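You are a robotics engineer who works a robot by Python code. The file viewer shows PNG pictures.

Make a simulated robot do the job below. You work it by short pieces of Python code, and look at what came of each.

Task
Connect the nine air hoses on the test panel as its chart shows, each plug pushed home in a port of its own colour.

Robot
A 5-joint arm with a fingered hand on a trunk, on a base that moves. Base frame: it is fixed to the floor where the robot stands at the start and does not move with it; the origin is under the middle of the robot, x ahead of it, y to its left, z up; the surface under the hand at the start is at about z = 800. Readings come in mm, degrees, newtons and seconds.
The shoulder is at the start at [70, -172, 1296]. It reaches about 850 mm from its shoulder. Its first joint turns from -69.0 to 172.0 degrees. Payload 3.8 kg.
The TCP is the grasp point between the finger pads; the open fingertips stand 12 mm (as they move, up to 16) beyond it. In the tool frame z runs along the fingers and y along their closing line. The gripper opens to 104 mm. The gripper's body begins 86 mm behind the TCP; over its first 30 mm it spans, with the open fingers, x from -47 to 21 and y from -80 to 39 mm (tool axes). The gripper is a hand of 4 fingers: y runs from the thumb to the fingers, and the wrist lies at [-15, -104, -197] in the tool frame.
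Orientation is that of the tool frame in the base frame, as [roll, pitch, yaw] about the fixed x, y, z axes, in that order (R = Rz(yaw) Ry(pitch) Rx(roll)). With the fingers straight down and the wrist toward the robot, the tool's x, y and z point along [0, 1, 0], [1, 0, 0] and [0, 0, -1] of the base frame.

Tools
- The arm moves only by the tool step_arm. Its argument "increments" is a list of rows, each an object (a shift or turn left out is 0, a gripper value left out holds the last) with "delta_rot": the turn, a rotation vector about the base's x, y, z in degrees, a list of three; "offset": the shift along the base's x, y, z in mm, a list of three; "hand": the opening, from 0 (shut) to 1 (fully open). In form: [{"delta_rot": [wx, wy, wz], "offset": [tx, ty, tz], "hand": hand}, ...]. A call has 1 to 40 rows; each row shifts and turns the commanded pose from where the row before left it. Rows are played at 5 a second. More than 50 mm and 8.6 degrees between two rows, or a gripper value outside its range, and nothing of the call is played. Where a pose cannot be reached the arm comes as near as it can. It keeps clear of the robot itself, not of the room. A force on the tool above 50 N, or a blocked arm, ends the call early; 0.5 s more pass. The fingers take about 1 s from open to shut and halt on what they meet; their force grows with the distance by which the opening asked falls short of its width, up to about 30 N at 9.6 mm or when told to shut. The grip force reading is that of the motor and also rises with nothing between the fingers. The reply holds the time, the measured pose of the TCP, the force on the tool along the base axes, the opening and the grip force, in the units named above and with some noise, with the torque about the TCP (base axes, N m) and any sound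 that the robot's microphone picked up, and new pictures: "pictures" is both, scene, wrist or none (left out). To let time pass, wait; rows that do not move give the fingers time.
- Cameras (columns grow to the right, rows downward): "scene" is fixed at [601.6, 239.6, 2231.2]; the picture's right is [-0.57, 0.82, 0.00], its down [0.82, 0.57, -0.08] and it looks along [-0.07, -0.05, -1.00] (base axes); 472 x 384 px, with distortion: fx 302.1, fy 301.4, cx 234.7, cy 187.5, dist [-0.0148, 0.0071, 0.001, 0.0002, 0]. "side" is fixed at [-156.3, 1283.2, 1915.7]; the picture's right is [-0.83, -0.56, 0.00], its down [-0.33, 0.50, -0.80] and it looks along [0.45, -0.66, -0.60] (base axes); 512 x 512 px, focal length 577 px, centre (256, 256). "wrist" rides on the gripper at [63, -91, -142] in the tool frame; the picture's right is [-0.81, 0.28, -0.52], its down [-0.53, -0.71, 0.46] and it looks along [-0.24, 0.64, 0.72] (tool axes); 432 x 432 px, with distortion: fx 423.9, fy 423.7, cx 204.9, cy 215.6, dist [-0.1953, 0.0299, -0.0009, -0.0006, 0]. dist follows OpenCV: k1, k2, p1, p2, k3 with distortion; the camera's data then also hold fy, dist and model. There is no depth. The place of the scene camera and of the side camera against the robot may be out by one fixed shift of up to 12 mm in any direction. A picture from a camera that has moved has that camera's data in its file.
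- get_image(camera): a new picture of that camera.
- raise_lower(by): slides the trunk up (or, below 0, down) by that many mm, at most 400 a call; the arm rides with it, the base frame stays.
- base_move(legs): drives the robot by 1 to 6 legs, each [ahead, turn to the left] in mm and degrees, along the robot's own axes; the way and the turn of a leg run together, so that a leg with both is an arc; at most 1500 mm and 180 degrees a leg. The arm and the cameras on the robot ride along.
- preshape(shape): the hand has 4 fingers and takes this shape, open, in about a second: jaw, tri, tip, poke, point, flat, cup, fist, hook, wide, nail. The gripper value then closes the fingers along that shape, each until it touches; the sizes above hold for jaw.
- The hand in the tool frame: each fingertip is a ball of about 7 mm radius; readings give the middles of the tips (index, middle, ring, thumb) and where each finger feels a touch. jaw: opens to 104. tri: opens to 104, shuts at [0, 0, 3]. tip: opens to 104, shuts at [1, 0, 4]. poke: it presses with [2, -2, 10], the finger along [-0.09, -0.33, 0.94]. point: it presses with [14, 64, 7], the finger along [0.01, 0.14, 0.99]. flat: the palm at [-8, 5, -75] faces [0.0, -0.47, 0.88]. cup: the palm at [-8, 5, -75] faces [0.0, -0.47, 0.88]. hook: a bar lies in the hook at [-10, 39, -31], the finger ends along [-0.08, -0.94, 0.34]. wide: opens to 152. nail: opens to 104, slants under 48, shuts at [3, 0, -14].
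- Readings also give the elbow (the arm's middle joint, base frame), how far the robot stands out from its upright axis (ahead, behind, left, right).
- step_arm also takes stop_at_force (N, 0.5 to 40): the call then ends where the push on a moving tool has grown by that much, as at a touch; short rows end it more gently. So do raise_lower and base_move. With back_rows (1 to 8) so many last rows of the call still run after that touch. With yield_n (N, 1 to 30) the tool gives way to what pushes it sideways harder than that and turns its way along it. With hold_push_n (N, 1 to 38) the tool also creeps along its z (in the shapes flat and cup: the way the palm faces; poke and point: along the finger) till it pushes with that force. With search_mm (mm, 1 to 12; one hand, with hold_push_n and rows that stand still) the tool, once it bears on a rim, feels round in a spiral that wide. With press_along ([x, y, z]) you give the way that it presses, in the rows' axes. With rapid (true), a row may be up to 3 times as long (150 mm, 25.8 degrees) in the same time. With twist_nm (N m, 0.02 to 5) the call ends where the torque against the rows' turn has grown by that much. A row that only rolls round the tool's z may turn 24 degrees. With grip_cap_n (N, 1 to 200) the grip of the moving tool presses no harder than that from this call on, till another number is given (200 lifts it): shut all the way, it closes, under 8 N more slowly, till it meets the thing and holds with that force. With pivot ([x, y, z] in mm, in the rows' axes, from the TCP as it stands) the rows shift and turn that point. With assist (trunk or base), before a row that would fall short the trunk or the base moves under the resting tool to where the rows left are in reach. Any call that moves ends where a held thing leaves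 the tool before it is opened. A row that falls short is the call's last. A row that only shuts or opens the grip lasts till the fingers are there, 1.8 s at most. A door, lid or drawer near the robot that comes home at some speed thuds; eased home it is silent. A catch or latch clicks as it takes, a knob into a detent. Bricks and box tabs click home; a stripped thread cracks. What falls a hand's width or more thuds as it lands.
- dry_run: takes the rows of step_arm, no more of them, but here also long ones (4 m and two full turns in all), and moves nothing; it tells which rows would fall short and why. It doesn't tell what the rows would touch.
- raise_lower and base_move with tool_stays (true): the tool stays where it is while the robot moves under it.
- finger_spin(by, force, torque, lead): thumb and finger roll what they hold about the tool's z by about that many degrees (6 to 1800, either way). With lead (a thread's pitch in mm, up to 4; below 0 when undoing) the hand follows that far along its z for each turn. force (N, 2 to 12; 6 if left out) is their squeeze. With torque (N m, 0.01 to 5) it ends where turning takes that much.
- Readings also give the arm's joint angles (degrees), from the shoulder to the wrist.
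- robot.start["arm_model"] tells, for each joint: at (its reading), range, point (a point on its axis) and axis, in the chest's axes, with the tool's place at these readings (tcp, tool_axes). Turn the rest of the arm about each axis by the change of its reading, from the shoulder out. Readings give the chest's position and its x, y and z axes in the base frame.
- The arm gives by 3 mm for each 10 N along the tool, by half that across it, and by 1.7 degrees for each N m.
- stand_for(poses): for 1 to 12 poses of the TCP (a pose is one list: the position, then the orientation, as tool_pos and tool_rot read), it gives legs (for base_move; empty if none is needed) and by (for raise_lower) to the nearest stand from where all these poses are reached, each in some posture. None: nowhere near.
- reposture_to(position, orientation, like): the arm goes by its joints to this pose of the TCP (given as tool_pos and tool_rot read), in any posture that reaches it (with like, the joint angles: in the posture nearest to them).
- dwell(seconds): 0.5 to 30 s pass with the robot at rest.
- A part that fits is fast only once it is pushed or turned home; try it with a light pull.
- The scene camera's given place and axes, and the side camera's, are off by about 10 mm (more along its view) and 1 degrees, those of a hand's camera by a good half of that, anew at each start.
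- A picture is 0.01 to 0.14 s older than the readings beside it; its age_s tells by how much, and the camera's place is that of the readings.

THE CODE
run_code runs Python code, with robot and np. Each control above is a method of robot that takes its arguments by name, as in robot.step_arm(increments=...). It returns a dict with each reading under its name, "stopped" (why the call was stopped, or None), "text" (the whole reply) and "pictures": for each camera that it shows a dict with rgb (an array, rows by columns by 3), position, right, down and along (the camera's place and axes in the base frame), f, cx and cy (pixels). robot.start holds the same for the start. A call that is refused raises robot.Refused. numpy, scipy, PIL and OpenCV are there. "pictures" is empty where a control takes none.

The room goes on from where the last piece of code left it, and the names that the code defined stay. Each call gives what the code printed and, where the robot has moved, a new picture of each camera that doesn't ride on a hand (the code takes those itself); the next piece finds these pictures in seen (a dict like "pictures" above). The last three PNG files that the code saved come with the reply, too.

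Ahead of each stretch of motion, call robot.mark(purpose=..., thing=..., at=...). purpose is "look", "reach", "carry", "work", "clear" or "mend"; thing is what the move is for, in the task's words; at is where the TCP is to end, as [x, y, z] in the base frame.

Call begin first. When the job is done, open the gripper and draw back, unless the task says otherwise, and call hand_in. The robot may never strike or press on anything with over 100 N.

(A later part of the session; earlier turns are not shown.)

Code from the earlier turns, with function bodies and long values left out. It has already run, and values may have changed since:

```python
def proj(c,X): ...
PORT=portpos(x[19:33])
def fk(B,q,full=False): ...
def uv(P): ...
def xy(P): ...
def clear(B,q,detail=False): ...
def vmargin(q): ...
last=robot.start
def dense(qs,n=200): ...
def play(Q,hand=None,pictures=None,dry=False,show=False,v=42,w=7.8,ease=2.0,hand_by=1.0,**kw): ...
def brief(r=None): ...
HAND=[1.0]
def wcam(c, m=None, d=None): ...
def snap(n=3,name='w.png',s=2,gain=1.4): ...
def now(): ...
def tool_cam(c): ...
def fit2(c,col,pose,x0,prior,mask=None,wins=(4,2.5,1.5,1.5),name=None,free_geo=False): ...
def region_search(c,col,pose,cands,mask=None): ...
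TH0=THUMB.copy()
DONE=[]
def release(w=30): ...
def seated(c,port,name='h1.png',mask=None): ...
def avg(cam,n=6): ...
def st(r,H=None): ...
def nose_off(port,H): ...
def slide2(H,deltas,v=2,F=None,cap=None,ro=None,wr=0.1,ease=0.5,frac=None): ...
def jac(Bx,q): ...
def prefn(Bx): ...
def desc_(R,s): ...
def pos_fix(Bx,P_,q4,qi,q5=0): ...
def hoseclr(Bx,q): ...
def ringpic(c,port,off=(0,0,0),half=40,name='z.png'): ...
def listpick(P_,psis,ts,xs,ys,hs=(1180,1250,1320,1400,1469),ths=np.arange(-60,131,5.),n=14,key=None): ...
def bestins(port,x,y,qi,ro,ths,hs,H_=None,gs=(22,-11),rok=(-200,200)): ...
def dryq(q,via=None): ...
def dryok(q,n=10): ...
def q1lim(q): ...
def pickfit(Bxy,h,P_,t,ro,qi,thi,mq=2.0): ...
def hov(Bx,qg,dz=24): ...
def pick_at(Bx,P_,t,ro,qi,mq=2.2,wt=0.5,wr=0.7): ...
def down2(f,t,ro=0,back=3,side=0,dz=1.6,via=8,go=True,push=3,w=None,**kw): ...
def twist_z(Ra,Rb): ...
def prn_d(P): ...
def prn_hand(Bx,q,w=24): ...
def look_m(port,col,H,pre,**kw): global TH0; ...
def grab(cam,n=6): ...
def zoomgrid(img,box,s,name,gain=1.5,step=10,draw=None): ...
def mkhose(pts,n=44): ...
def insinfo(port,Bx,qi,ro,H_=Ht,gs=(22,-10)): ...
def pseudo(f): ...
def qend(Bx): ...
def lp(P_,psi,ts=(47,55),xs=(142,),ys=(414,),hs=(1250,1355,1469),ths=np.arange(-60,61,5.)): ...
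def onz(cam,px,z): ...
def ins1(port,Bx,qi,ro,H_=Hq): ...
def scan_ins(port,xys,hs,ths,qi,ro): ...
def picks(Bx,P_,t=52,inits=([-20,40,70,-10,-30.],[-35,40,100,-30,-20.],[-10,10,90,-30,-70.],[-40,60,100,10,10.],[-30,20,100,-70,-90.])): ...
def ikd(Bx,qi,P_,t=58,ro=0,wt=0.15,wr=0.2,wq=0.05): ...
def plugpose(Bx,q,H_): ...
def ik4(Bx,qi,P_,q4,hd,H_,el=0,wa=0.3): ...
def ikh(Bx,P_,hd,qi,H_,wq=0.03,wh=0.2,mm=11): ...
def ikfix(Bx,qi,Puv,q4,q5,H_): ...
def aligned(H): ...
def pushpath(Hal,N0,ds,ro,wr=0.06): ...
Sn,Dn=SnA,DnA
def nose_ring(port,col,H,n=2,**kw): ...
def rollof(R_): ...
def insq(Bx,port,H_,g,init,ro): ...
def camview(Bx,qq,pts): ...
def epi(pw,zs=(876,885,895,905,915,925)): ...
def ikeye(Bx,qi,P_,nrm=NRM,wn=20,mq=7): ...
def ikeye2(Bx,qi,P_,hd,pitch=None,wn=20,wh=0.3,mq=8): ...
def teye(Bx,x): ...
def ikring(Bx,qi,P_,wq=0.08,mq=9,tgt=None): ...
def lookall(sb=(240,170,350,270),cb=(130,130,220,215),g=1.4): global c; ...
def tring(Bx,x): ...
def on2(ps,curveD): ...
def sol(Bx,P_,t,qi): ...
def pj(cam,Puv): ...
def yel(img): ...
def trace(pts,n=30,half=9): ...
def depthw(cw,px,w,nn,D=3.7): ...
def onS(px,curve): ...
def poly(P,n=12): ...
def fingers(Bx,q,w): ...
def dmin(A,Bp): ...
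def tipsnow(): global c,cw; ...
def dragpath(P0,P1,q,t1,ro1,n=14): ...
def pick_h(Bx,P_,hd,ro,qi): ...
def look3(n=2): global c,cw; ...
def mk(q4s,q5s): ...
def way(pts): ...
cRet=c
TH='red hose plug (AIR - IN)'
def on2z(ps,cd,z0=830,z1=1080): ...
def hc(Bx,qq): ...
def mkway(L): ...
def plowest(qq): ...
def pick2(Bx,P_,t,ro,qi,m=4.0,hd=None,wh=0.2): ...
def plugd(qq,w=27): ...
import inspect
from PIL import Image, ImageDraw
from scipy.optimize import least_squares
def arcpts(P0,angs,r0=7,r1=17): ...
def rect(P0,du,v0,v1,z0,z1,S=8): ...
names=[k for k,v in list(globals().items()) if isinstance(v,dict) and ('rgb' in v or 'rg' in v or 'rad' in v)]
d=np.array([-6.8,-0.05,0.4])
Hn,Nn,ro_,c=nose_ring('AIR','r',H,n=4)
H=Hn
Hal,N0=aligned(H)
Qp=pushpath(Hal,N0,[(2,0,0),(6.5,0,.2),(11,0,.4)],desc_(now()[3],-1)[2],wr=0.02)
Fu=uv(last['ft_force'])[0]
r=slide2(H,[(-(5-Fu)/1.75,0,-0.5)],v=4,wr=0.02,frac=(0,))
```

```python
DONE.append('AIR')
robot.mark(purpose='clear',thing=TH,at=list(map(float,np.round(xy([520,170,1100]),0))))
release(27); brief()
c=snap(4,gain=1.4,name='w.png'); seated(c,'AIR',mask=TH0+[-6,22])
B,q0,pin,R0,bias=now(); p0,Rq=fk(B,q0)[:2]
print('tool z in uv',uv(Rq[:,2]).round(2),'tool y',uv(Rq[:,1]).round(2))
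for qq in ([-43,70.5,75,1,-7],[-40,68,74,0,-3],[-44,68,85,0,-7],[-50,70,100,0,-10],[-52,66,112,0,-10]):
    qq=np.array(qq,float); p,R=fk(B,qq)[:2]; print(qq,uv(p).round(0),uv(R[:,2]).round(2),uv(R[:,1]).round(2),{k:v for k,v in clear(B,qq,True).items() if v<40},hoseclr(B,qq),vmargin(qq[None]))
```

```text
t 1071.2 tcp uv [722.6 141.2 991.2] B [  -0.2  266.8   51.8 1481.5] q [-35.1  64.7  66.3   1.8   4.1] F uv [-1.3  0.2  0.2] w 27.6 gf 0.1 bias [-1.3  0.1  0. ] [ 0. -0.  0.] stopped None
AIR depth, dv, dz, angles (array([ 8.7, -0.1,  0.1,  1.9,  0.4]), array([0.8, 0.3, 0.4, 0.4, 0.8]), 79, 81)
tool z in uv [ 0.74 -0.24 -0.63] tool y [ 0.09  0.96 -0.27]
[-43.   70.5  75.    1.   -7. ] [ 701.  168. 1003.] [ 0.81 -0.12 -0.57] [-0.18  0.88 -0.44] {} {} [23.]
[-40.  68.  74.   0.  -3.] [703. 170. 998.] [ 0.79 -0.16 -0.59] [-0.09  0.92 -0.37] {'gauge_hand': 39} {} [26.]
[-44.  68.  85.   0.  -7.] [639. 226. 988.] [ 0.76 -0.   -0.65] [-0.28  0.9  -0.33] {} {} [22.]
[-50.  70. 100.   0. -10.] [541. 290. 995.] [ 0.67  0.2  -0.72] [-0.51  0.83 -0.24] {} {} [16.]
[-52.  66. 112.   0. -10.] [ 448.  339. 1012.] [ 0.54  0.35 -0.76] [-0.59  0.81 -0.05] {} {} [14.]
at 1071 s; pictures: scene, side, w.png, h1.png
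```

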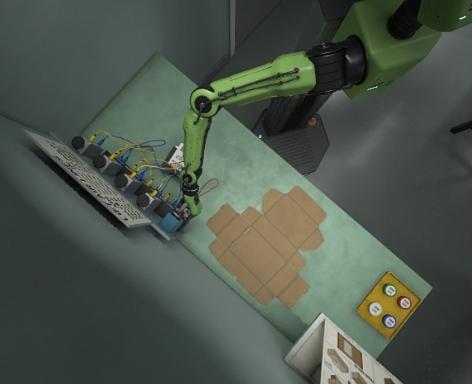

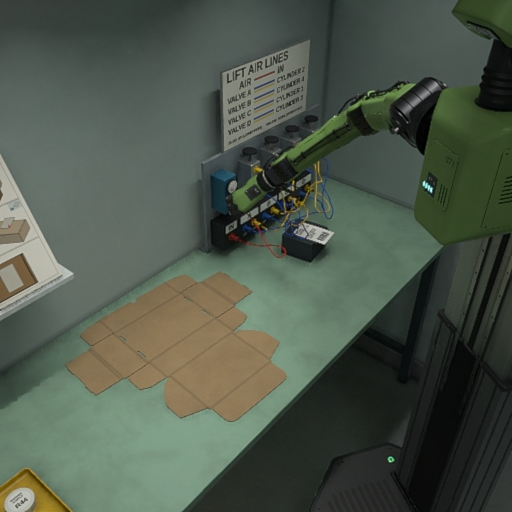

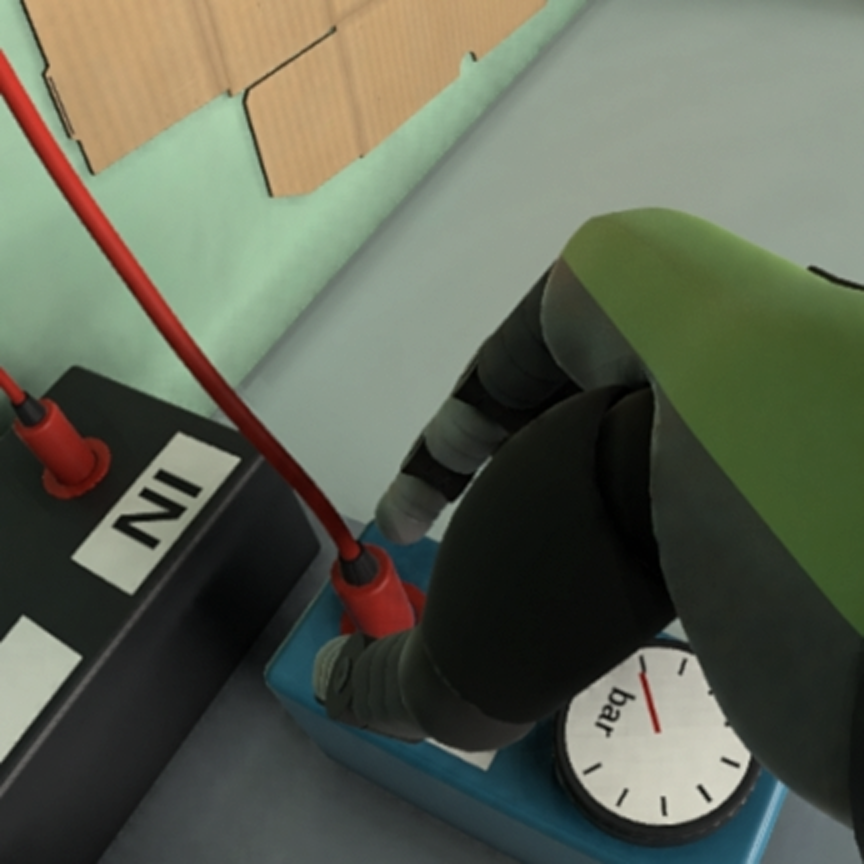

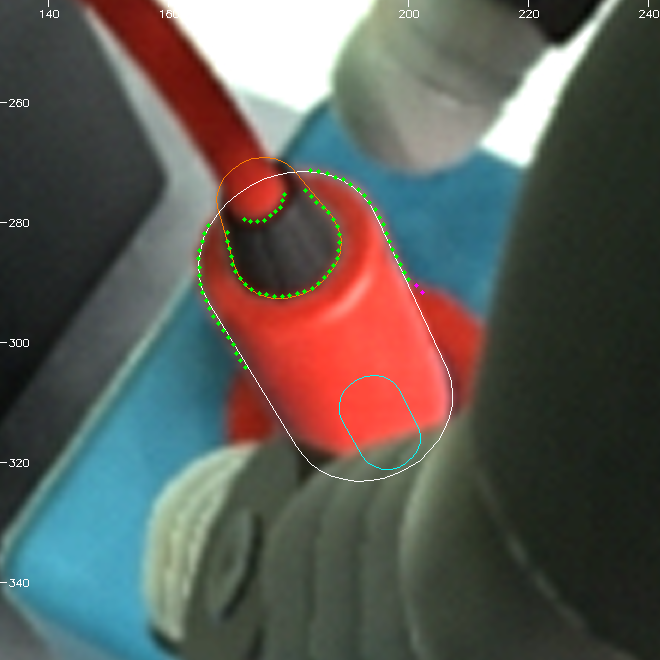

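```python
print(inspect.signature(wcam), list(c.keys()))
def wview(q):
    p,R=fk(B,q)[:2]; cc=dict(c); cc['p']=p; cc['R']=R; return wcam(cc)
w0=wview(q0); print('check',proj(w0,PORT['AIR']),proj(w0,PORT['IN']))
def free(px):  # margin inside the part of the picture that the hand leaves free
    x,y=px; m=min(x-15,y-15,417-y,417-x); return min(m,max(150-x,90-y))
keys=['Ab','Ay','Bb','By']
def cost(q):
    p,R=fk(B,q)[:2]; P=uv(p); w_=wview(q)
    res=[max(0,P[0]-580)/10,max(0,1100-P[2])/10]
    res+=[max(0,10-free(proj(w_,PORT[k])))/8 for k in keys]
    res+=list((q-q0)/25)+[max(0,8-vmargin(q[None])[0])]
    return res
sols=[]
for s in ([-44,60,85,0,-7],[-30,45,90,20,0],[-30,50,80,-20,-20],[-50,55,90,-30,20],[-20,40,80,0,20]):
    o=least_squares(cost,np.array(s,float)); q=o.x; p,R=fk(B,q)[:2]; w_=wview(q)
    print(round(o.cost,2),q.round(0),uv(p).round(0),uv(w_['position']).round(0),{k:proj(w_,PORT[k]).round(0).tolist() for k in PORT if free(proj(w_,PORT[k]))>-10}); sols.append((o.cost,q))
```

```text
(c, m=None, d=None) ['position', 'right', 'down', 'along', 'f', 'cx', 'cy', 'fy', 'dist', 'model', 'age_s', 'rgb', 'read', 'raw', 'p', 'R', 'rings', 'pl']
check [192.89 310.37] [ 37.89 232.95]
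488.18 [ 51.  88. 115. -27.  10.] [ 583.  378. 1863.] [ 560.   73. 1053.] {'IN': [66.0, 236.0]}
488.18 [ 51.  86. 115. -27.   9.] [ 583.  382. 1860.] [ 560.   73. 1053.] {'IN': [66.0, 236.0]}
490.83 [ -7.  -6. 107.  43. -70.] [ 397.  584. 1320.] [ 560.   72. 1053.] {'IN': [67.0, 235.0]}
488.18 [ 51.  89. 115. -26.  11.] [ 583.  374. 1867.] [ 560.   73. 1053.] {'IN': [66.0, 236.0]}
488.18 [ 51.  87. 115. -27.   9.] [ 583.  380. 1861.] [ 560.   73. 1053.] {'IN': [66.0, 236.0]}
at 1071 s; pictures: none, as the robot has not moved
```

```python
wt=tool_cam(c)
def pview(q,P):
    p,R=fk(B,q)[:2]; return proj(wt,(P-p)@R)
print('check',pview(q0,PORT['AIR']),pview(q0,PORT['IN']))
def cost(q):
    p,R=fk(B,q)[:2]; P=uv(p)
    res=[max(0,P[0]-580)/10,max(0,1100-P[2])/10]
    res+=[max(0,10-free(pview(q,PORT[k])))/8 for k in keys]
    res+=list((q-q0)/25)+[max(0,8-vmargin(q[None])[0])]
    return res
sols=[]
for s in ([-44,60,85,0,-7],[-30,45,90,20,0],[-30,50,80,-20,-20],[-50,55,90,-30,20],[-20,40,80,0,20],[-10,50,100,-50,20]):
    o=least_squares(cost,np.array(s,float)); q=o.x; p,R=fk(B,q)[:2]
    print(round(o.cost,2),q.round(0),uv(p).round(0),uv(p+R@wt['position']).round(0),{k:pview(q,PORT[k]).round(0).tolist() for k in PORT if free(pview(q,PORT[k]))>-10}); sols.append((o.cost,q))
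```

```text
check [193.15 309.62] [ 37.54 231.96]
8.36 [-53.  75. 116. -84.   2.] [ 583.  113. 1095.] [ 408.  153. 1150.] {'Ab': [141.0, 135.0], 'Ay': [102.0, 154.0], '1b': [120.0, 255.0], '1y': [141.0, 333.0], 'Bb': [59.0, 175.0], 'By': [24.0, 193.0], '2b': [25.0, 297.0], '2y': [38.0, 372.0]}
90.44 [-66.  93. 103. -46. -47.] [ 660.  186. 1063.] [ 539.  122. 1190.] {'IN': [154.0, 146.0], 'AIR': [94.0, 219.0], 'Ab': [99.0, 93.0], 'Ay': [60.0, 56.0], 'Bb': [17.0, 15.0]}
10.22 [-38.  62. 132. -89.  14.] [ 512.  231. 1094.] [ 345.  262. 1174.] {'IN': [104.0, 272.0], 'Ab': [76.0, 318.0], 'Ay': [58.0, 348.0], '1b': [116.0, 418.0], 'Bb': [39.0, 382.0], 'By': [23.0, 409.0]}
11.25 [-53.  85. 121. -81.  61.] [ 582.  194. 1095.] [ 414.  254. 1153.] {'IN': [44.0, 233.0], 'AIR': [141.0, 268.0], 'Ab': [36.0, 294.0], 'Ay': [31.0, 333.0], '1b': [120.0, 383.0], 'Bb': [27.0, 375.0], 'By': [24.0, 408.0]}
20.74 [-58.  52.  10. 101. 113.] [ 398. -116. 1093.] [ 387. -203. 1259.] {'IN': [252.0, 45.0], 'Ab': [293.0, 55.0], 'Ay': [324.0, 62.0], 'Bb': [363.0, 72.0], 'By': [398.0, 82.0]}
8.36 [-53.  75. 116. -84.   2.] [ 583.  113. 1095.] [ 408.  153. 1150.] {'Ab': [141.0, 135.0], 'Ay': [102.0, 154.0], '1b': [120.0, 255.0], '1y': [141.0, 333.0], 'Bb': [59.0, 175.0], 'By': [24.0, 193.0], '2b': [25.0, 297.0], '2y': [38.0, 372.0]}
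at 1071 s; pictures: none, as the robot has not moved
```

```python
qe=sols[0][1]
def ikp(qi,Puv,wq=0.3):
    o=least_squares(lambda q:np.r_[uv(fk(B,q)[0])-Puv,(q-qi)*wq],qi); return o.x
P0=uv(p0); zt=uv(Rq[:,2])
qa=ikp(q0,P0+np.array([-14,3,17])); qb=ikp(qa+(qe-qa)*0.3,P0+np.array([-50,0,52]))
Q=dense([q0,qa,qb,qe],90)
ax=np.array([PORT['AIR']+xy([-s,0,0 if s<50 else -(s-50)*0.5]) for s in np.arange(0,120,2.)]); rad=np.where(np.arange(0,120,2.)<28,6.5,3)
for q in list(Q[:30:2])+list(Q[30::8])+[qe]:
    p,R=fk(B,q)[:2]; T=p+np.array([[0,21,3.5],[0,-22,3.5],[0,-26,-16]])@R.T
    dd=(np.linalg.norm(T[:,None]-ax[None],axis=2)-rad-7.5).min(1)
    print(q.round(0),uv(p).round(0),dd.round(0),{k:v for k,v in clear(B,q,True).items() if v<40},hoseclr(B,q),vmargin(q[None]).round(0))
play(Q,dry=True,v=35,w=7)
```

```text
[-35.  65.  66.   2.   4.] [724. 141. 991.] [ 7.  9. 16.] {'air_hand': 17, 'gauge_hand': 8} {} [31.]
[-36.  66.  67.   3.   4.] [723. 140. 994.] [ 5. 11. 20.] {'air_hand': 18, 'gauge_hand': 8} {} [30.]
[-38.  67.  67.   3.   4.] [723. 139. 996.] [ 4. 13. 22.] {'air_hand': 19, 'gauge_hand': 8} {} [28.]
[-39.  68.  67.   4.   4.] [722. 138. 999.] [ 3. 15. 25.] {'air_hand': 20, 'gauge_hand': 9} {} [27.]
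[-40.  69.  68.   4.   4.] [ 720.  138. 1001.] [ 3. 17. 27.] {'air_hand': 22, 'gauge_hand': 11} {} [26.]
[-41.  70.  68.   4.   4.] [ 719.  138. 1003.] [ 4. 18. 29.] {'air_hand': 24, 'gauge_hand': 13} {} [25.]
[-42.  70.  69.   5.   4.] [ 718.  138. 1004.] [ 5. 19. 31.] {'air_hand': 26, 'gauge_hand': 15} {} [24.]
[-43.  71.  69.   5.   4.] [ 716.  139. 1005.] [ 6. 19. 32.] {'air_hand': 29, 'gauge_hand': 17} {} [23.]
[-44.  72.  70.   5.   4.] [ 714.  141. 1006.] [ 8. 19. 32.] {'air_hand': 32, 'gauge_hand': 20} {} [22.]
[-45.  73.  71.   5.   4.] [ 712.  143. 1007.] [10. 18. 33.] {'air_hand': 35, 'gauge_hand': 22} {} [21.]
[-45.  73.  71.   5.   4.] [ 709.  146. 1008.] [14. 17. 33.] {'air_hand': 38, 'gauge_hand': 25} {} [21.]
[-46.  74.  72.   4.   4.] [ 707.  148. 1008.] [16. 17. 33.] {'gauge_hand': 28} {} [20.]
[-47.  74.  73.   3.   4.] [ 705.  150. 1009.] [18. 17. 33.] {'gauge_hand': 30} {} [19.]
[-47.  75.  74.   2.   4.] [ 704.  151. 1009.] [20. 18. 34.] {'gauge_hand': 33} {} [19.]
[-48.  76.  75.   0.   4.] [ 702.  151. 1010.] [21. 19. 35.] {'gauge_hand': 35} {} [18.]
[-49.  76.  77.  -2.   4.] [ 701.  151. 1010.] [21. 21. 36.] {'gauge_hand': 36} {} [17.]
[-51.  78.  82. -13.   3.] [ 696.  149. 1016.] [19. 30. 43.] {} {} [15.]
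[-53.  80.  88. -26.   3.] [ 689.  144. 1026.] [20. 43. 55.] {} {} [13.]
[-54.  80.  94. -38.   2.] [ 678.  141. 1039.] [29. 59. 72.] {} {} [12.]
[-54.  80.  99. -48.   2.] [ 664.  141. 1051.] [44. 76. 89.] {} {} [12.]
[-54.  80. 104. -59.   2.] [ 645.  136. 1063.] [ 62.  97. 109.] {} {} [12.]
[-53.  78. 109. -69.   2.] [ 622.  128. 1076.] [ 83. 121. 132.] {} {} [13.]
[-53.  76. 114. -80.   2.] [ 594.  117. 1090.] [108. 148. 157.] {} {} [13.]
[-53.  75. 116. -84.   2.] [ 583.  113. 1095.] [118. 159. 168.] {} {} [13.]
13 rows; every row is in reach
at 1071 s; pictures: scene, side
```

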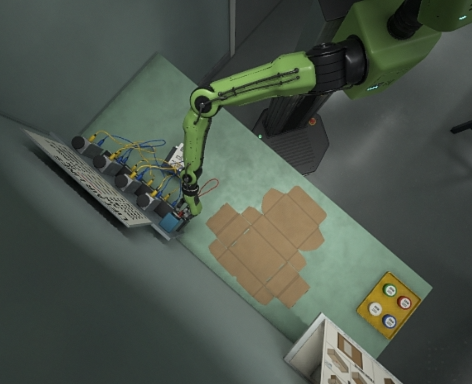

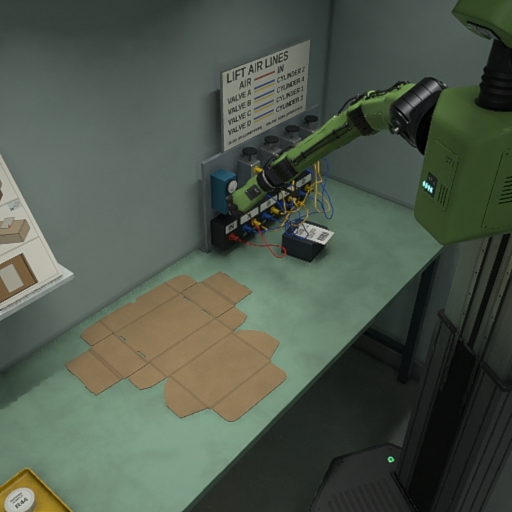

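```python
qs=[q0]
for dP in ((-6,2,5),(-14,4,12),(-26,5,24),(-55,0,52)):
    qi=qs[-1]+(qe-qs[-1])*(0.0 if dP[0]>-20 else 0.08 if dP[0]>-50 else 0.25)
    qs.append(ikp(qi,P0+np.array(dP)))
Q=dense(qs+[qe],100); ok=True
for i,q in enumerate(Q):
    p,R=fk(B,q)[:2]; T=p+np.array([[0,21,3.5],[0,-22,3.5],[0,-26,-16]])@R.T
    dd=(np.linalg.norm(T[:,None]-ax[None],axis=2)-rad-7.5).min(1); cl=clear(B,q,True)
    if dd.min()<3 or min(cl.values())<7 or hoseclr(B,q) or vmargin(q[None])[0]<5: ok=False
    if i%8==0: print(q.round(0),uv(p).round(0),dd.round(0),{k:v for k,v in cl.items() if v<40})
print('ok',ok)
if ok:
    robot.mark(purpose='clear',thing=TH,at=list(map(float,np.round(fk(B,qe)[0],0))))
    r=play(Q,hand=104,v=26,w=6.5); brief()
    c=snap(4,gain=1.3,name='w.png')
```

```text
[-35.  65.  66.   2.   4.] [724. 141. 991.] [ 7.  9. 16.] {'air_hand': 17, 'gauge_hand': 8}
[-38.  67.  68.   3.   4.] [718. 143. 996.] [ 8.  9. 21.] {'air_hand': 26, 'gauge_hand': 15}
[-42.  70.  70.   4.   4.] [ 712.  145. 1002.] [10. 12. 27.] {'air_hand': 34, 'gauge_hand': 22}
[-46.  74.  73.   3.   4.] [ 707.  146. 1007.] [14. 18. 33.] {'gauge_hand': 28}
[-50.  77.  76.  -2.   4.] [ 703.  144. 1012.] [15. 24. 40.] {'gauge_hand': 33}
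[-53.  80.  80.  -7.   4.] [ 697.  148. 1014.] [17. 28. 42.] {}
[-54.  81.  85. -16.   3.] [ 690.  148. 1018.] [18. 34. 47.] {}
[-56.  82.  90. -27.   3.] [ 682.  145. 1026.] [21. 45. 59.] {}
Traceback (most recent call last):
  File "code812", line 9, in <module>
    if dd.min()<3 or min(cl.values())<7 or hoseclr(B,q) or vmargin(q[None])[0]<5: ok=False
                     ~~~^^^^^^^^^^^^^
ValueError: min() iterable argument is empty
at 1071 s; pictures: none, as the robot has not moved
```

```python
print('HAND',HAND); ok=True
for i,q in enumerate(Q):
    p,R=fk(B,q)[:2]; T=p+np.array([[0,21,3.5],[0,-22,3.5],[0,-26,-16]])@R.T
    dd=(np.linalg.norm(T[:,None]-ax[None],axis=2)-rad-7.5).min(1); cl=clear(B,q,True)
    if dd.min()<3 or min(list(cl.values())+[99])<7 or hoseclr(B,q) or vmargin(q[None])[0]<5: ok=False; print(i,dd,cl,hoseclr(B,q))
print('ok',ok)
if ok and HAND<=1:
    robot.mark(purpose='clear',thing=TH,at=list(map(float,np.round(fk(B,qe)[0],0))))
    r=play(Q,hand=1.0,v=26,w=6.5); brief(); print(r.get('heard'))
    c=snap(4,gain=1.3,name='w.png')
```

```text
HAND [0.25961538461538464]
ok True
Traceback (most recent call last):
  File "code813", line 7, in <module>
    if ok and HAND<=1:
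              ^^^^^^^
TypeError: '<=' not supported between instances of 'list' and 'int'
at 1071 s; pictures: none, as the robot has not moved
```

```python
robot.mark(purpose='clear',thing=TH,at=list(map(float,np.round(fk(B,qe)[0],0))))
r=play(Q,hand=1.0,v=26,w=6.5); brief(); print(r.get('heard'))
c=snap(4,gain=1.3,name='w.png')
```

```text
t 1074.6 tcp uv [ 582.4  113.7 1096.2] B [  -0.3  266.7   51.8 1481.7] q [-52.4  74.7 116.3 -84.    1. ] F uv [ 0.1  1.  -0.4] w 92.8 gf 0.1 bias [-0.3 -0.2  0.4] [-0.   0.1 -0.1] stopped None
None
at 1076 s; pictures: scene, side, w.png
```

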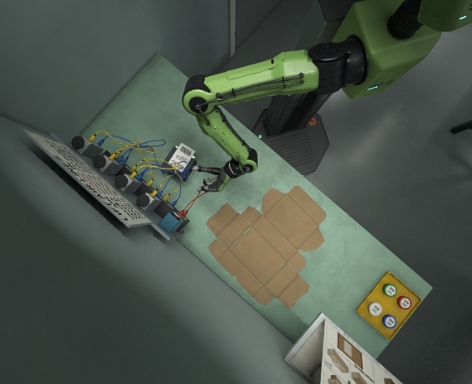

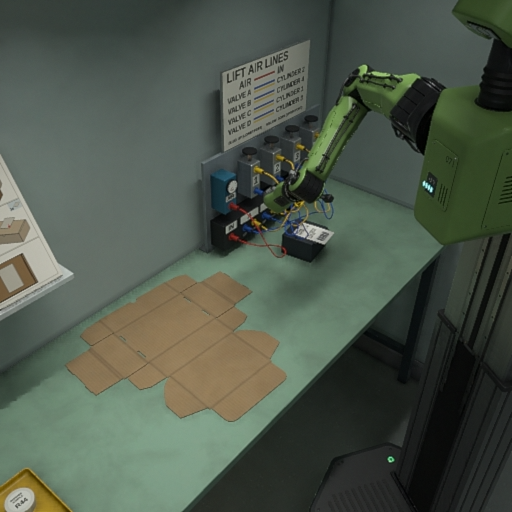

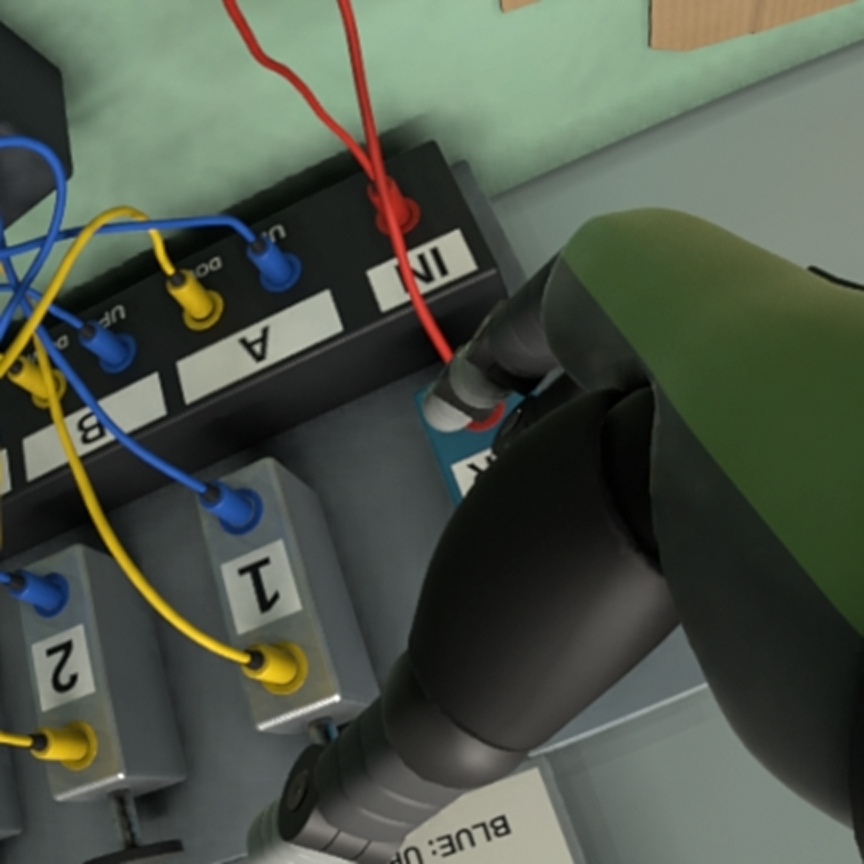

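```python
for k in ('Ab','Ay','Bb','1b','1y','2b','2y'):
    try: seated(c,k,name='h1.png' if k=='Ay' else None,mask=TH0+[200,200])
    except Exception as e: print(k,'err',e)
w=wcam(c)
zoomgrid(w['rgb'],(0,90,220,220),4,'w2.png',gain=1.5,step=40)
Sn['rgb']=avg('side',6)['rgb']; Dn['rgb']=avg('scene',6)['rgb']
zoomgrid(Sn['rgb'],(205,105,345,270),6,'a.png',gain=1.8,step=20)
zoomgrid(Dn['rgb'],(70,120,210,235),7,'b.png',gain=1.8,step=20)
```

```text
Ab depth, dv, dz, angles (array([13.4, -0.5,  0.2,  2.8,  6.3]), array([0.6, 0.2, 0.5, 0.7, 1. ]), 78, 79)
Ay depth, dv, dz, angles (array([ 6.5,  0.7, -0.3, -3.9,  0.7]), array([0.8, 0.2, 0.5, 0.9, 1.6]), 78, 78)
Bb depth, dv, dz, angles (array([12.3, -0.5,  0.5,  4.3,  7.2]), array([0.6, 0.3, 0.4, 1.1, 1.1]), 79, 80)
1b depth, dv, dz, angles (array([12.5,  0. ,  0.2,  6.1,  7.8]), array([0.8, 0.3, 0.4, 0.6, 0.7]), 80, 85)
1y depth, dv, dz, angles (array([13.4, -0.4,  0.8,  5. ,  6.8]), array([1.1, 0.4, 0.3, 0.9, 0.7]), 85, 89)
2b depth, dv, dz, angles (array([12.2,  0.4, -0.4,  4.5,  3.4]), array([0.6, 0.4, 0.3, 0.7, 0.9]), 80, 90)
2y depth, dv, dz, angles (array([12.5, -0.1,  0.5,  7.3,  3.1]), array([0.7, 0.5, 0.2, 0.9, 0.7]), 89, 92)
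at 1082 s; pictures: w2.png, a.png, b.png
```

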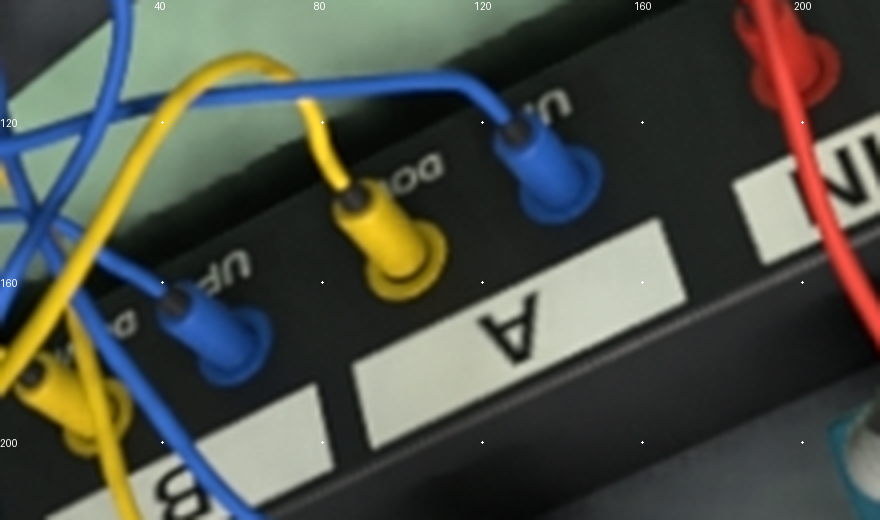

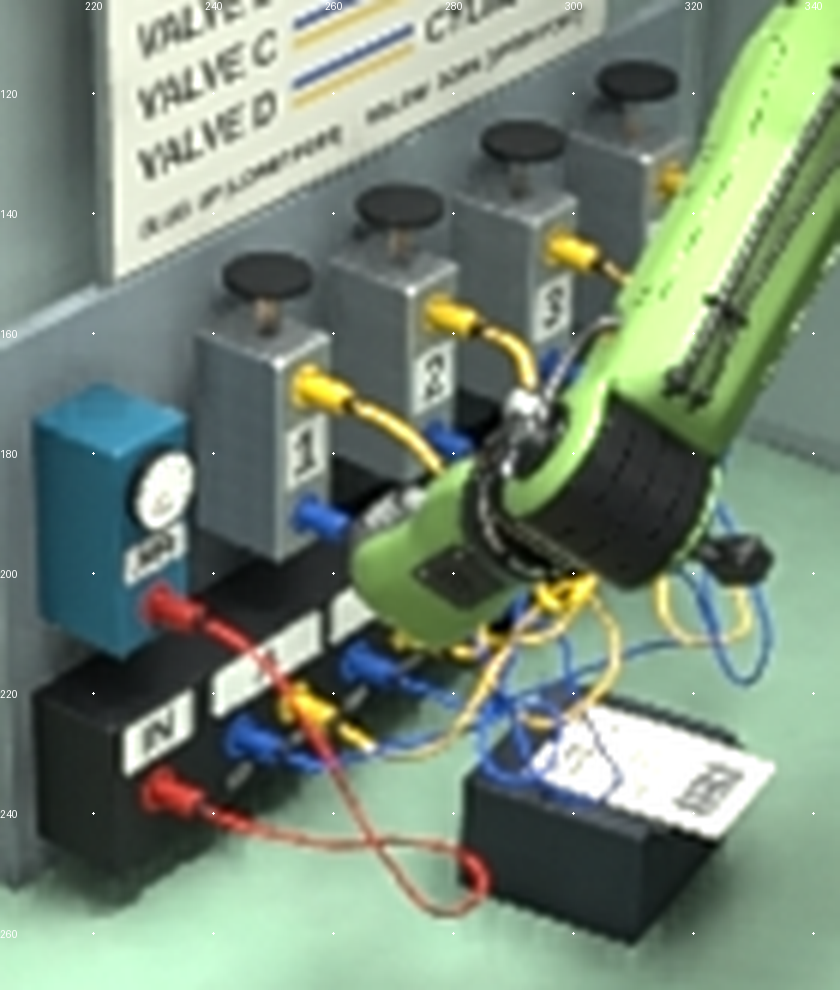

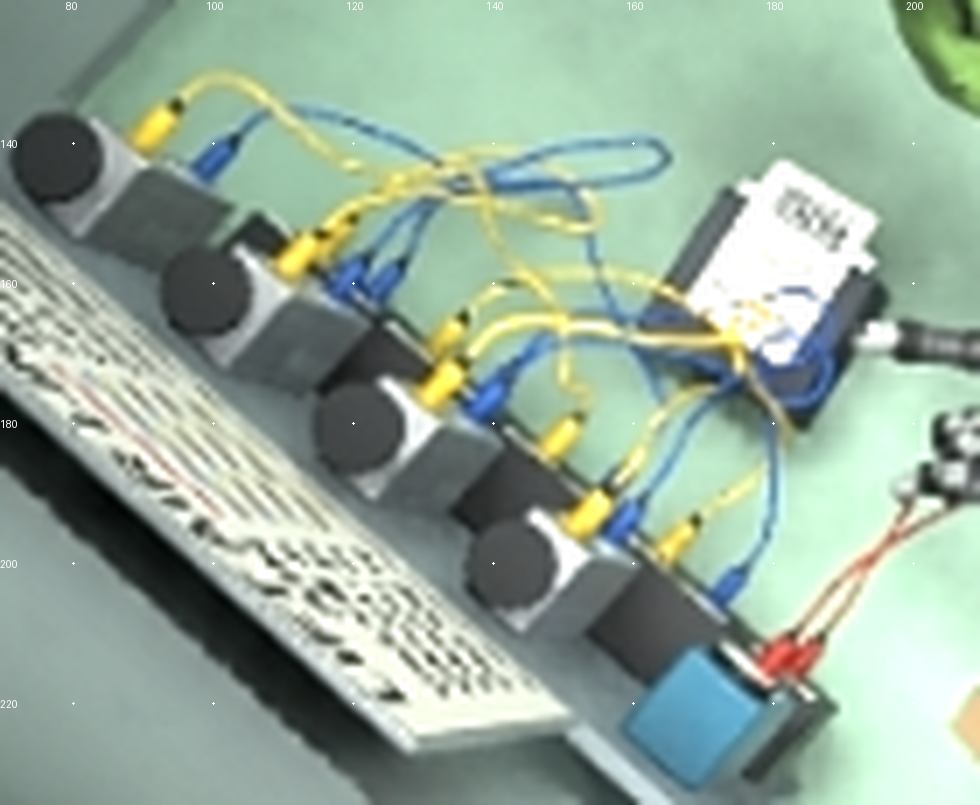

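```python
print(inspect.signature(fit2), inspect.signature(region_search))
def overlay(cam,keys,box,S,name,deps=(8.4,2.4),gain=1.5,off=np.zeros(3)):
    x0,y0,x1,y1=box
    img=np.clip(np.asarray(cam['rgb'],float)*gain,0,255).astype(np.uint8)
    im=Image.fromarray(img[y0:y1,x0:x1]).resize(((x1-x0)*S,(y1-y0)*S),Image.BICUBIC); d=ImageDraw.Draw(im)
    T=lambda p:((p[0]-x0+.5)*S,(p[1]-y0+.5)*S)
    for k in keys:
        P=PORT[k]+xy(off)
        d.line([T(proj(cam,P+xy([0,11.4*np.cos(a),11.4*np.sin(a)]))) for a in np.linspace(0,2*np.pi,40)],fill='white')
        for dep,cl in zip(deps,('lime','magenta')):
            d.line([T(proj(cam,P+xy([dep-21.3-14,7*np.cos(a),7*np.sin(a)]))) for a in np.linspace(0,2*np.pi,40)],fill=cl)
    im.save(name)
Sn['rgb']=avg('side',12)['rgb']; Dn['rgb']=avg('scene',12)['rgb']
overlay(Sn,['IN','Ab','Ay','Bb'],(222,205,280,248),16,'a.png')
overlay(Dn,['Ab','Ay','By'],(140,172,185,214),20,'b.png')
overlay(w,['Ab','Ay','Bb'],(30,105,165,195),7,'w2.png')
```

```text
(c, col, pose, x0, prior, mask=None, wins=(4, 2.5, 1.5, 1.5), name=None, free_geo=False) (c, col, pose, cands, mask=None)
at 1094 s; pictures: a.png, b.png, w2.png
```

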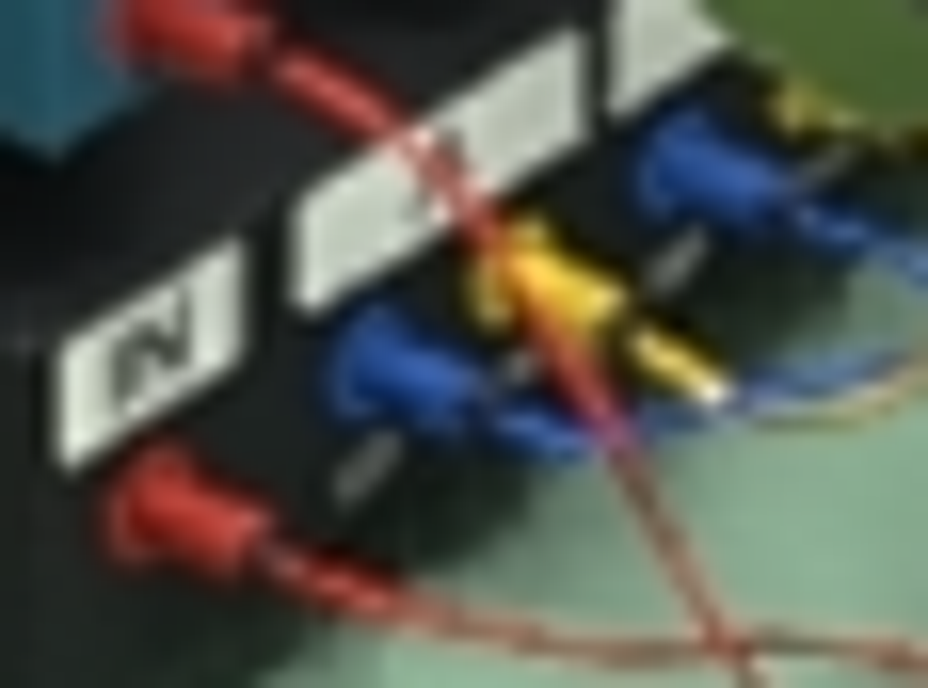

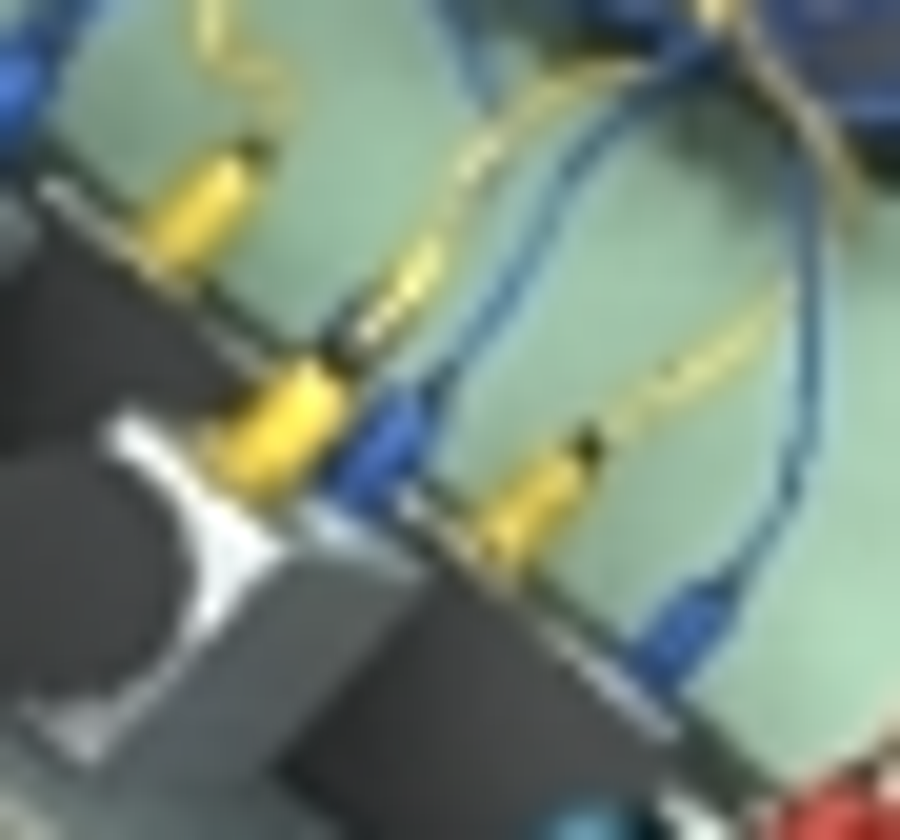

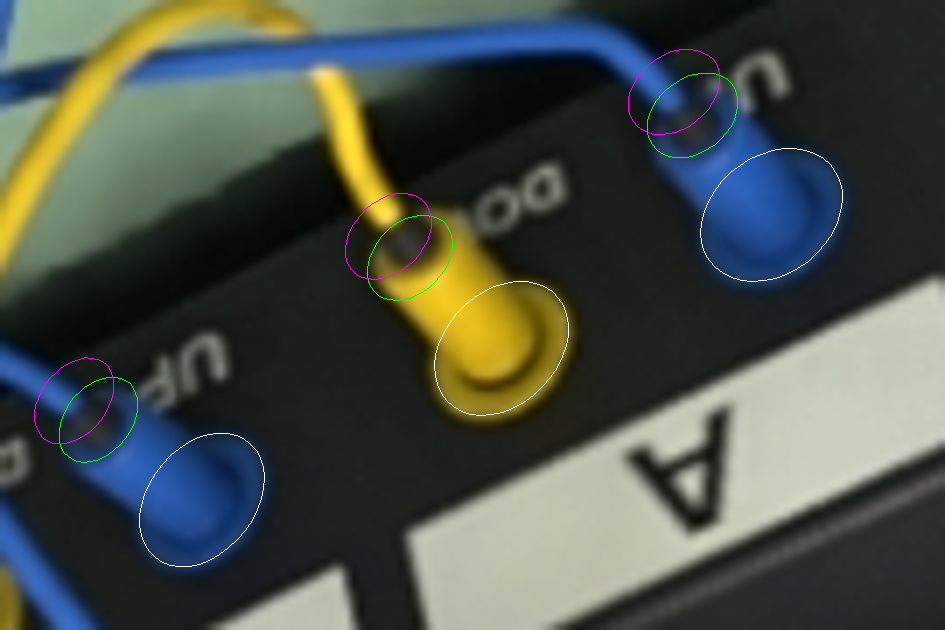

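```python
for nm in ('Sn','Dn','SnA','DnA','S0','D0'):
    cam=globals()[nm]; print(nm,np.round(cam['position'],1),cam['f'],np.asarray(cam['rgb']).shape,[proj(cam,PORT[k]).round(1).tolist() for k in ('IN','Ab','Ay','Bb','By')])
print(list(Sn.keys()))
```

```text
Sn [ 606.   234.1 2220. ] 302.1 (512, 512, 3) [[182.9, 215.8], [171.8, 206.0], [164.2, 199.2], [155.3, 191.3], [147.7, 184.5]]
Dn [-155.3 1286.9 1919.7] 577.4 (384, 472, 3) [[230.8, 236.1], [244.4, 227.2], [253.4, 221.4], [263.6, 214.7], [272.1, 209.2]]
SnA [ 606.   234.1 2220. ] 302.1 (512, 512, 3) [[182.9, 215.8], [171.8, 206.0], [164.2, 199.2], [155.3, 191.3], [147.7, 184.5]]
DnA [-155.3 1286.9 1919.7] 577.4 (384, 472, 3) [[230.8, 236.1], [244.4, 227.2], [253.4, 221.4], [263.6, 214.7], [272.1, 209.2]]
S0 [ 601.6  239.6 2231.2] 302.1 (384, 472, 3) [[183.6, 218.5], [172.5, 208.8], [164.8, 202.2], [155.9, 194.5], [148.3, 188.0]]
D0 [-156.3 1283.2 1915.7] 577.4 (512, 512, 3) [[231.7, 232.5], [245.2, 223.5], [254.2, 217.6], [264.4, 210.8], [272.9, 205.2]]
['position', 'right', 'down', 'along', 'f', 'cx', 'cy', 'fy', 'dist', 'model', 'age_s', 'rgb']
at 1094 s; pictures: none, as the robot has not moved
```

```python
Sn['rgb'],Dn['rgb']=Dn['rgb'],Sn['rgb']
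overlay(Dn,['IN','Ab','Ay','Bb'],(222,205,280,248),16,'a.png',deps=(11.4,5.4))
overlay(Sn,['Ab','Ay','By'],(140,172,185,214),20,'b.png',deps=(11.4,5.4))
overlay(w,['Ab','Ay','Bb'],(30,105,165,195),7,'w2.png',deps=(11.4,5.4),gain=2.2)
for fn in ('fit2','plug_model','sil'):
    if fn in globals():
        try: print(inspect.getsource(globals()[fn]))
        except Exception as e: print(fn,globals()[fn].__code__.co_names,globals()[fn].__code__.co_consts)
print({k:globals()[k] for k in ('GEO','PG','PLUG') if k in globals()})
```

```text
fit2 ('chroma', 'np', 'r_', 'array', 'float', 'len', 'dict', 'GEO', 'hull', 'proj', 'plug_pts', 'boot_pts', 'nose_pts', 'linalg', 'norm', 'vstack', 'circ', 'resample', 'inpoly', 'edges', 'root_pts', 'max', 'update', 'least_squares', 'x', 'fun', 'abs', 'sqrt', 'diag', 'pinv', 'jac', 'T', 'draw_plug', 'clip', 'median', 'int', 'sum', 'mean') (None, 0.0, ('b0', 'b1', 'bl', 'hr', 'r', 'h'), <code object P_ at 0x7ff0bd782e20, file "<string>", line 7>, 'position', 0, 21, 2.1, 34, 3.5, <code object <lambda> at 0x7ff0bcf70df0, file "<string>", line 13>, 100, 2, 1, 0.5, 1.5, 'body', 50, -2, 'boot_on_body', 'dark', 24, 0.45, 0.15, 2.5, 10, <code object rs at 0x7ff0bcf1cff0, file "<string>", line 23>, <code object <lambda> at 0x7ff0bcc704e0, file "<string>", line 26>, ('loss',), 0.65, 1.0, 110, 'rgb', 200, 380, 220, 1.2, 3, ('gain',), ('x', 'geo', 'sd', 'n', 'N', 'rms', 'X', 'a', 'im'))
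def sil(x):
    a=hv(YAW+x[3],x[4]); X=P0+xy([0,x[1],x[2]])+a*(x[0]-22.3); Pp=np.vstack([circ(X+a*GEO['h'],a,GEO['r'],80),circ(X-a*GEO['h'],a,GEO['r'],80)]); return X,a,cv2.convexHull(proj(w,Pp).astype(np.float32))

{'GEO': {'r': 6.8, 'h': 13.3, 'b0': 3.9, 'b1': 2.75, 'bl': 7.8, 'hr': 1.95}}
at 1094 s; pictures: a.png, b.png, w2.png
```

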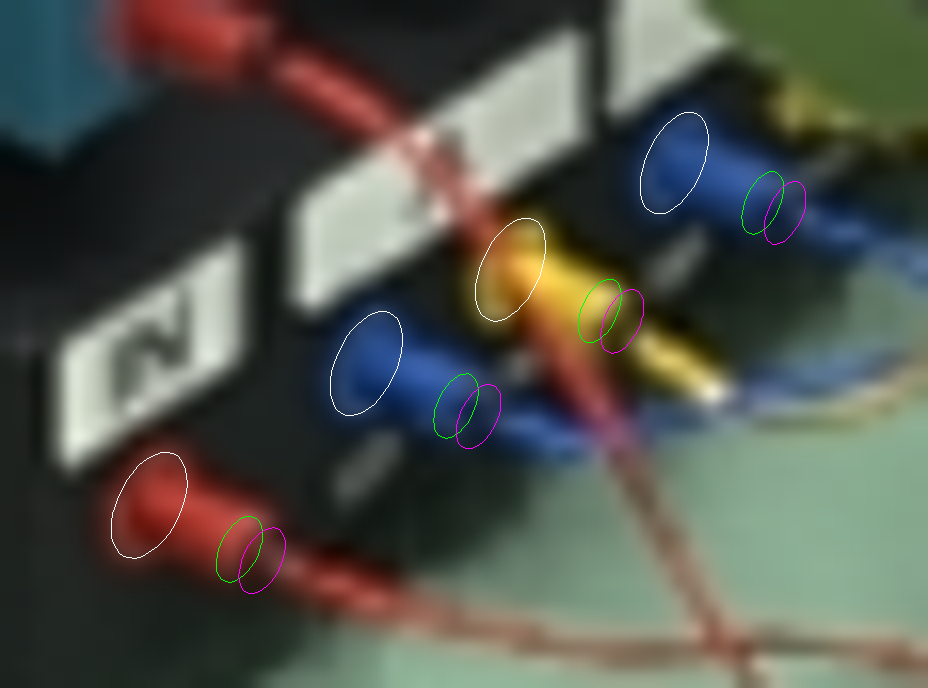

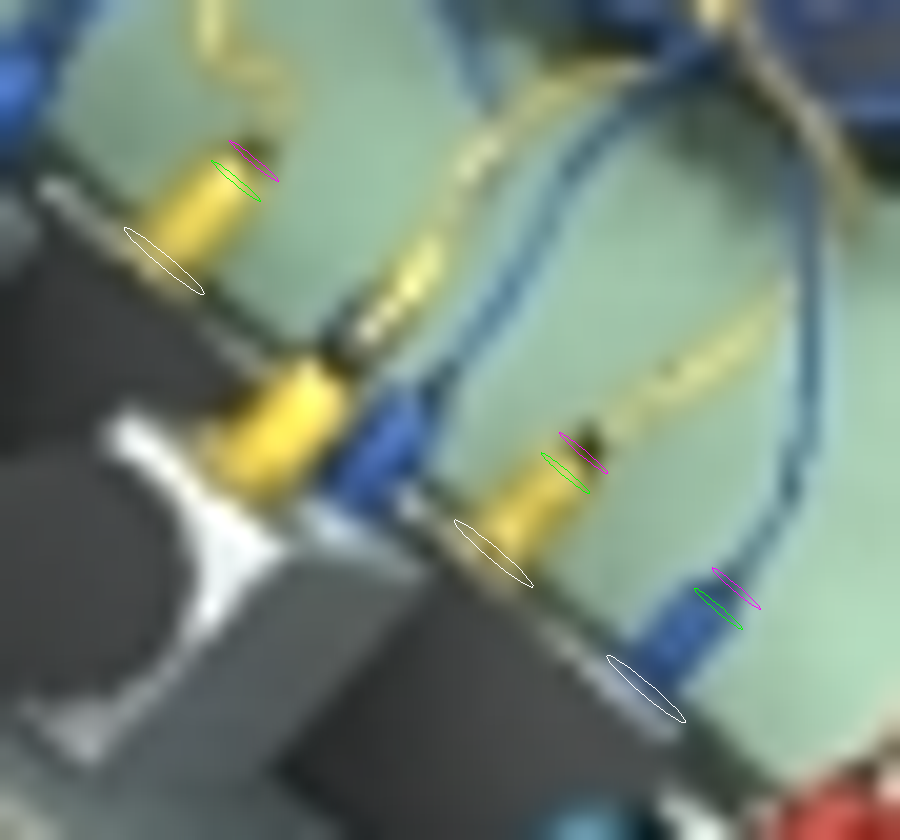

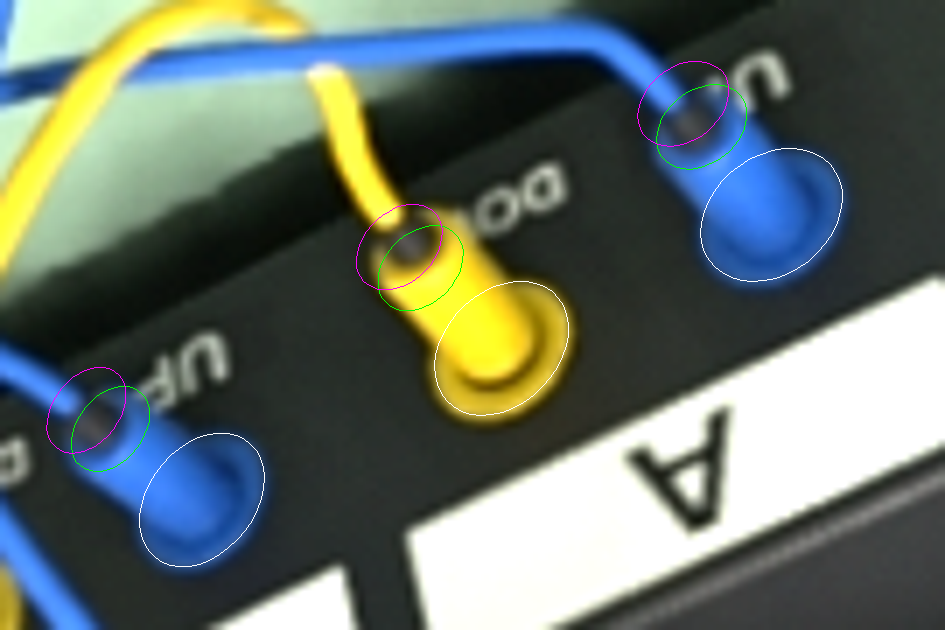

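```python
c_end=c; w_end=w
for nm in names:
    v=globals()[nm]
    try:
        if np.asarray(v['rgb']).shape[0]!=432: continue
        ww=wcam(v) if 'read' in v else v
        px=proj(ww,PORT['Ay']); dist=np.linalg.norm(ww['position']-PORT['Ay']); fr=(PORT['Ay']-ww['position'])@ww['along']
        t=v['read']['time_s'] if 'read' in v else None
        print(nm,t,px.round(0),round(dist),round(fr),uv(ww['position']-PORT['Ay']).round(0))
    except Exception as e: print(nm,'err',e)
import os,glob
print(sorted(glob.glob('*'))[:80]); print(len(glob.glob('*')))
```

```text
w 1074.6 [ 97. 154.] 467 447 [-342.  137.  287.]
W0 0.0 [160.  27.] 508 459 [-425.  -92.  264.]
W1 None [165.  23.] 498 449 [-421.  -87.  251.]
c 1074.6 [101. 154.] 456 438 [-336.  127.  281.]
c1 2.8 [256. 198.] 408 405 [-311.   16.  263.]
wt 1071.2 [-316.  242.] 1224 595 [ -682.  -114. -1010.]
wc 523.6 [330. 163.] 362 344 [-190. -291.  103.]
old 182.4 [-115.  641.] 383 182 [-140. -198.  297.]
c2 297.3 [-17. 849.] 241 101 [-103. -142.  165.]
c_a 326.4 [ 69. 868.] 364 153 [ -61. -117.  339.]
cw 1037.8 [ 14. 463.] 250 191 [-219.   68.   99.]
cA 876.9 [450. 146.] 336 281 [-184.  -61.  274.]
wA 876.9 [435. 147.] 339 290 [-191.  -50.  276.]
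cB 878.9 [307. 246.] 415 402 [-317.   11.  267.]
wB 878.9 [297. 245.] 422 411 [-323.   22.  270.]
cC 880.4 [194. 437.] 423 370 [-352.   15.  234.]
wC 880.4 [186. 431.] 431 379 [-359.   25.  238.]
wD 883.9 [177. 463.] 378 319 [-323.   -0.  197.]
cE 949.6 [232. 687.] 331 174 [-324.  -32.   56.]
wE 949.6 [216. 670.] 335 184 [-326.  -37.   67.]
cRet 1019.6 [ 20. 203.] 419 381 [-196. -224.  294.]
['a.png', 'b.png', 'b1_a.png', 'b1_b.png', 'c.png', 'f.png', 'h0.png', 'h1.png', 'h2.png', 'now.json', 'o1.png', 'o2.png', 'o3.png', 'ov.png', 'ov2.png', 'pics', 'printed.txt', 'sc.png', 'sc0.png', 'scene.png', 'sd.png', 'sd0.png', 'side.png', 'sk.png', 'sk2.png', 'w.png', 'w1.png', 'w2.png', 'z.png']
29
at 1094 s; pictures: none, as the robot has not moved
```

```python
wR=wcam(cRet)
print({k:proj(wR,PORT[k]).round(0).tolist() for k in ('Ab','Ay','Bb','By','Cb','Cy')})
for k in ('Ay','Bb','By','Cb','Cy'):
    try: seated(cRet,k,name=None,mask=TH0+[200,200])
    except Exception as e: print(k,'err',e)
overlay(wR,['Ab','Ay','Bb','By'],(0,130,150,260),6,'a.png',deps=(11.4,5.4),gain=1.8)
zoomgrid(wR['rgb'],(0,0,432,432),2,'b.png',gain=1.4,step=40)
```

```text
{'Ab': [51.0, 180.0], 'Ay': [20.0, 203.0], 'Bb': [-23.0, 235.0], 'By': [-64.0, 267.0], 'Cb': [-116.0, 310.0], 'Cy': [-162.0, 350.0]}
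Ay depth, dv, dz, angles (array([6.8, 1. , 0.8, 0.3, 0.7]), array([0.4, 0.3, 0.4, 1.3, 1.5]), 92, 92)
Bb depth, dv, dz, angles None
By depth, dv, dz, angles None
Cb depth, dv, dz, angles None
Cy depth, dv, dz, angles None
at 1094 s; pictures: a.png, b.png
```

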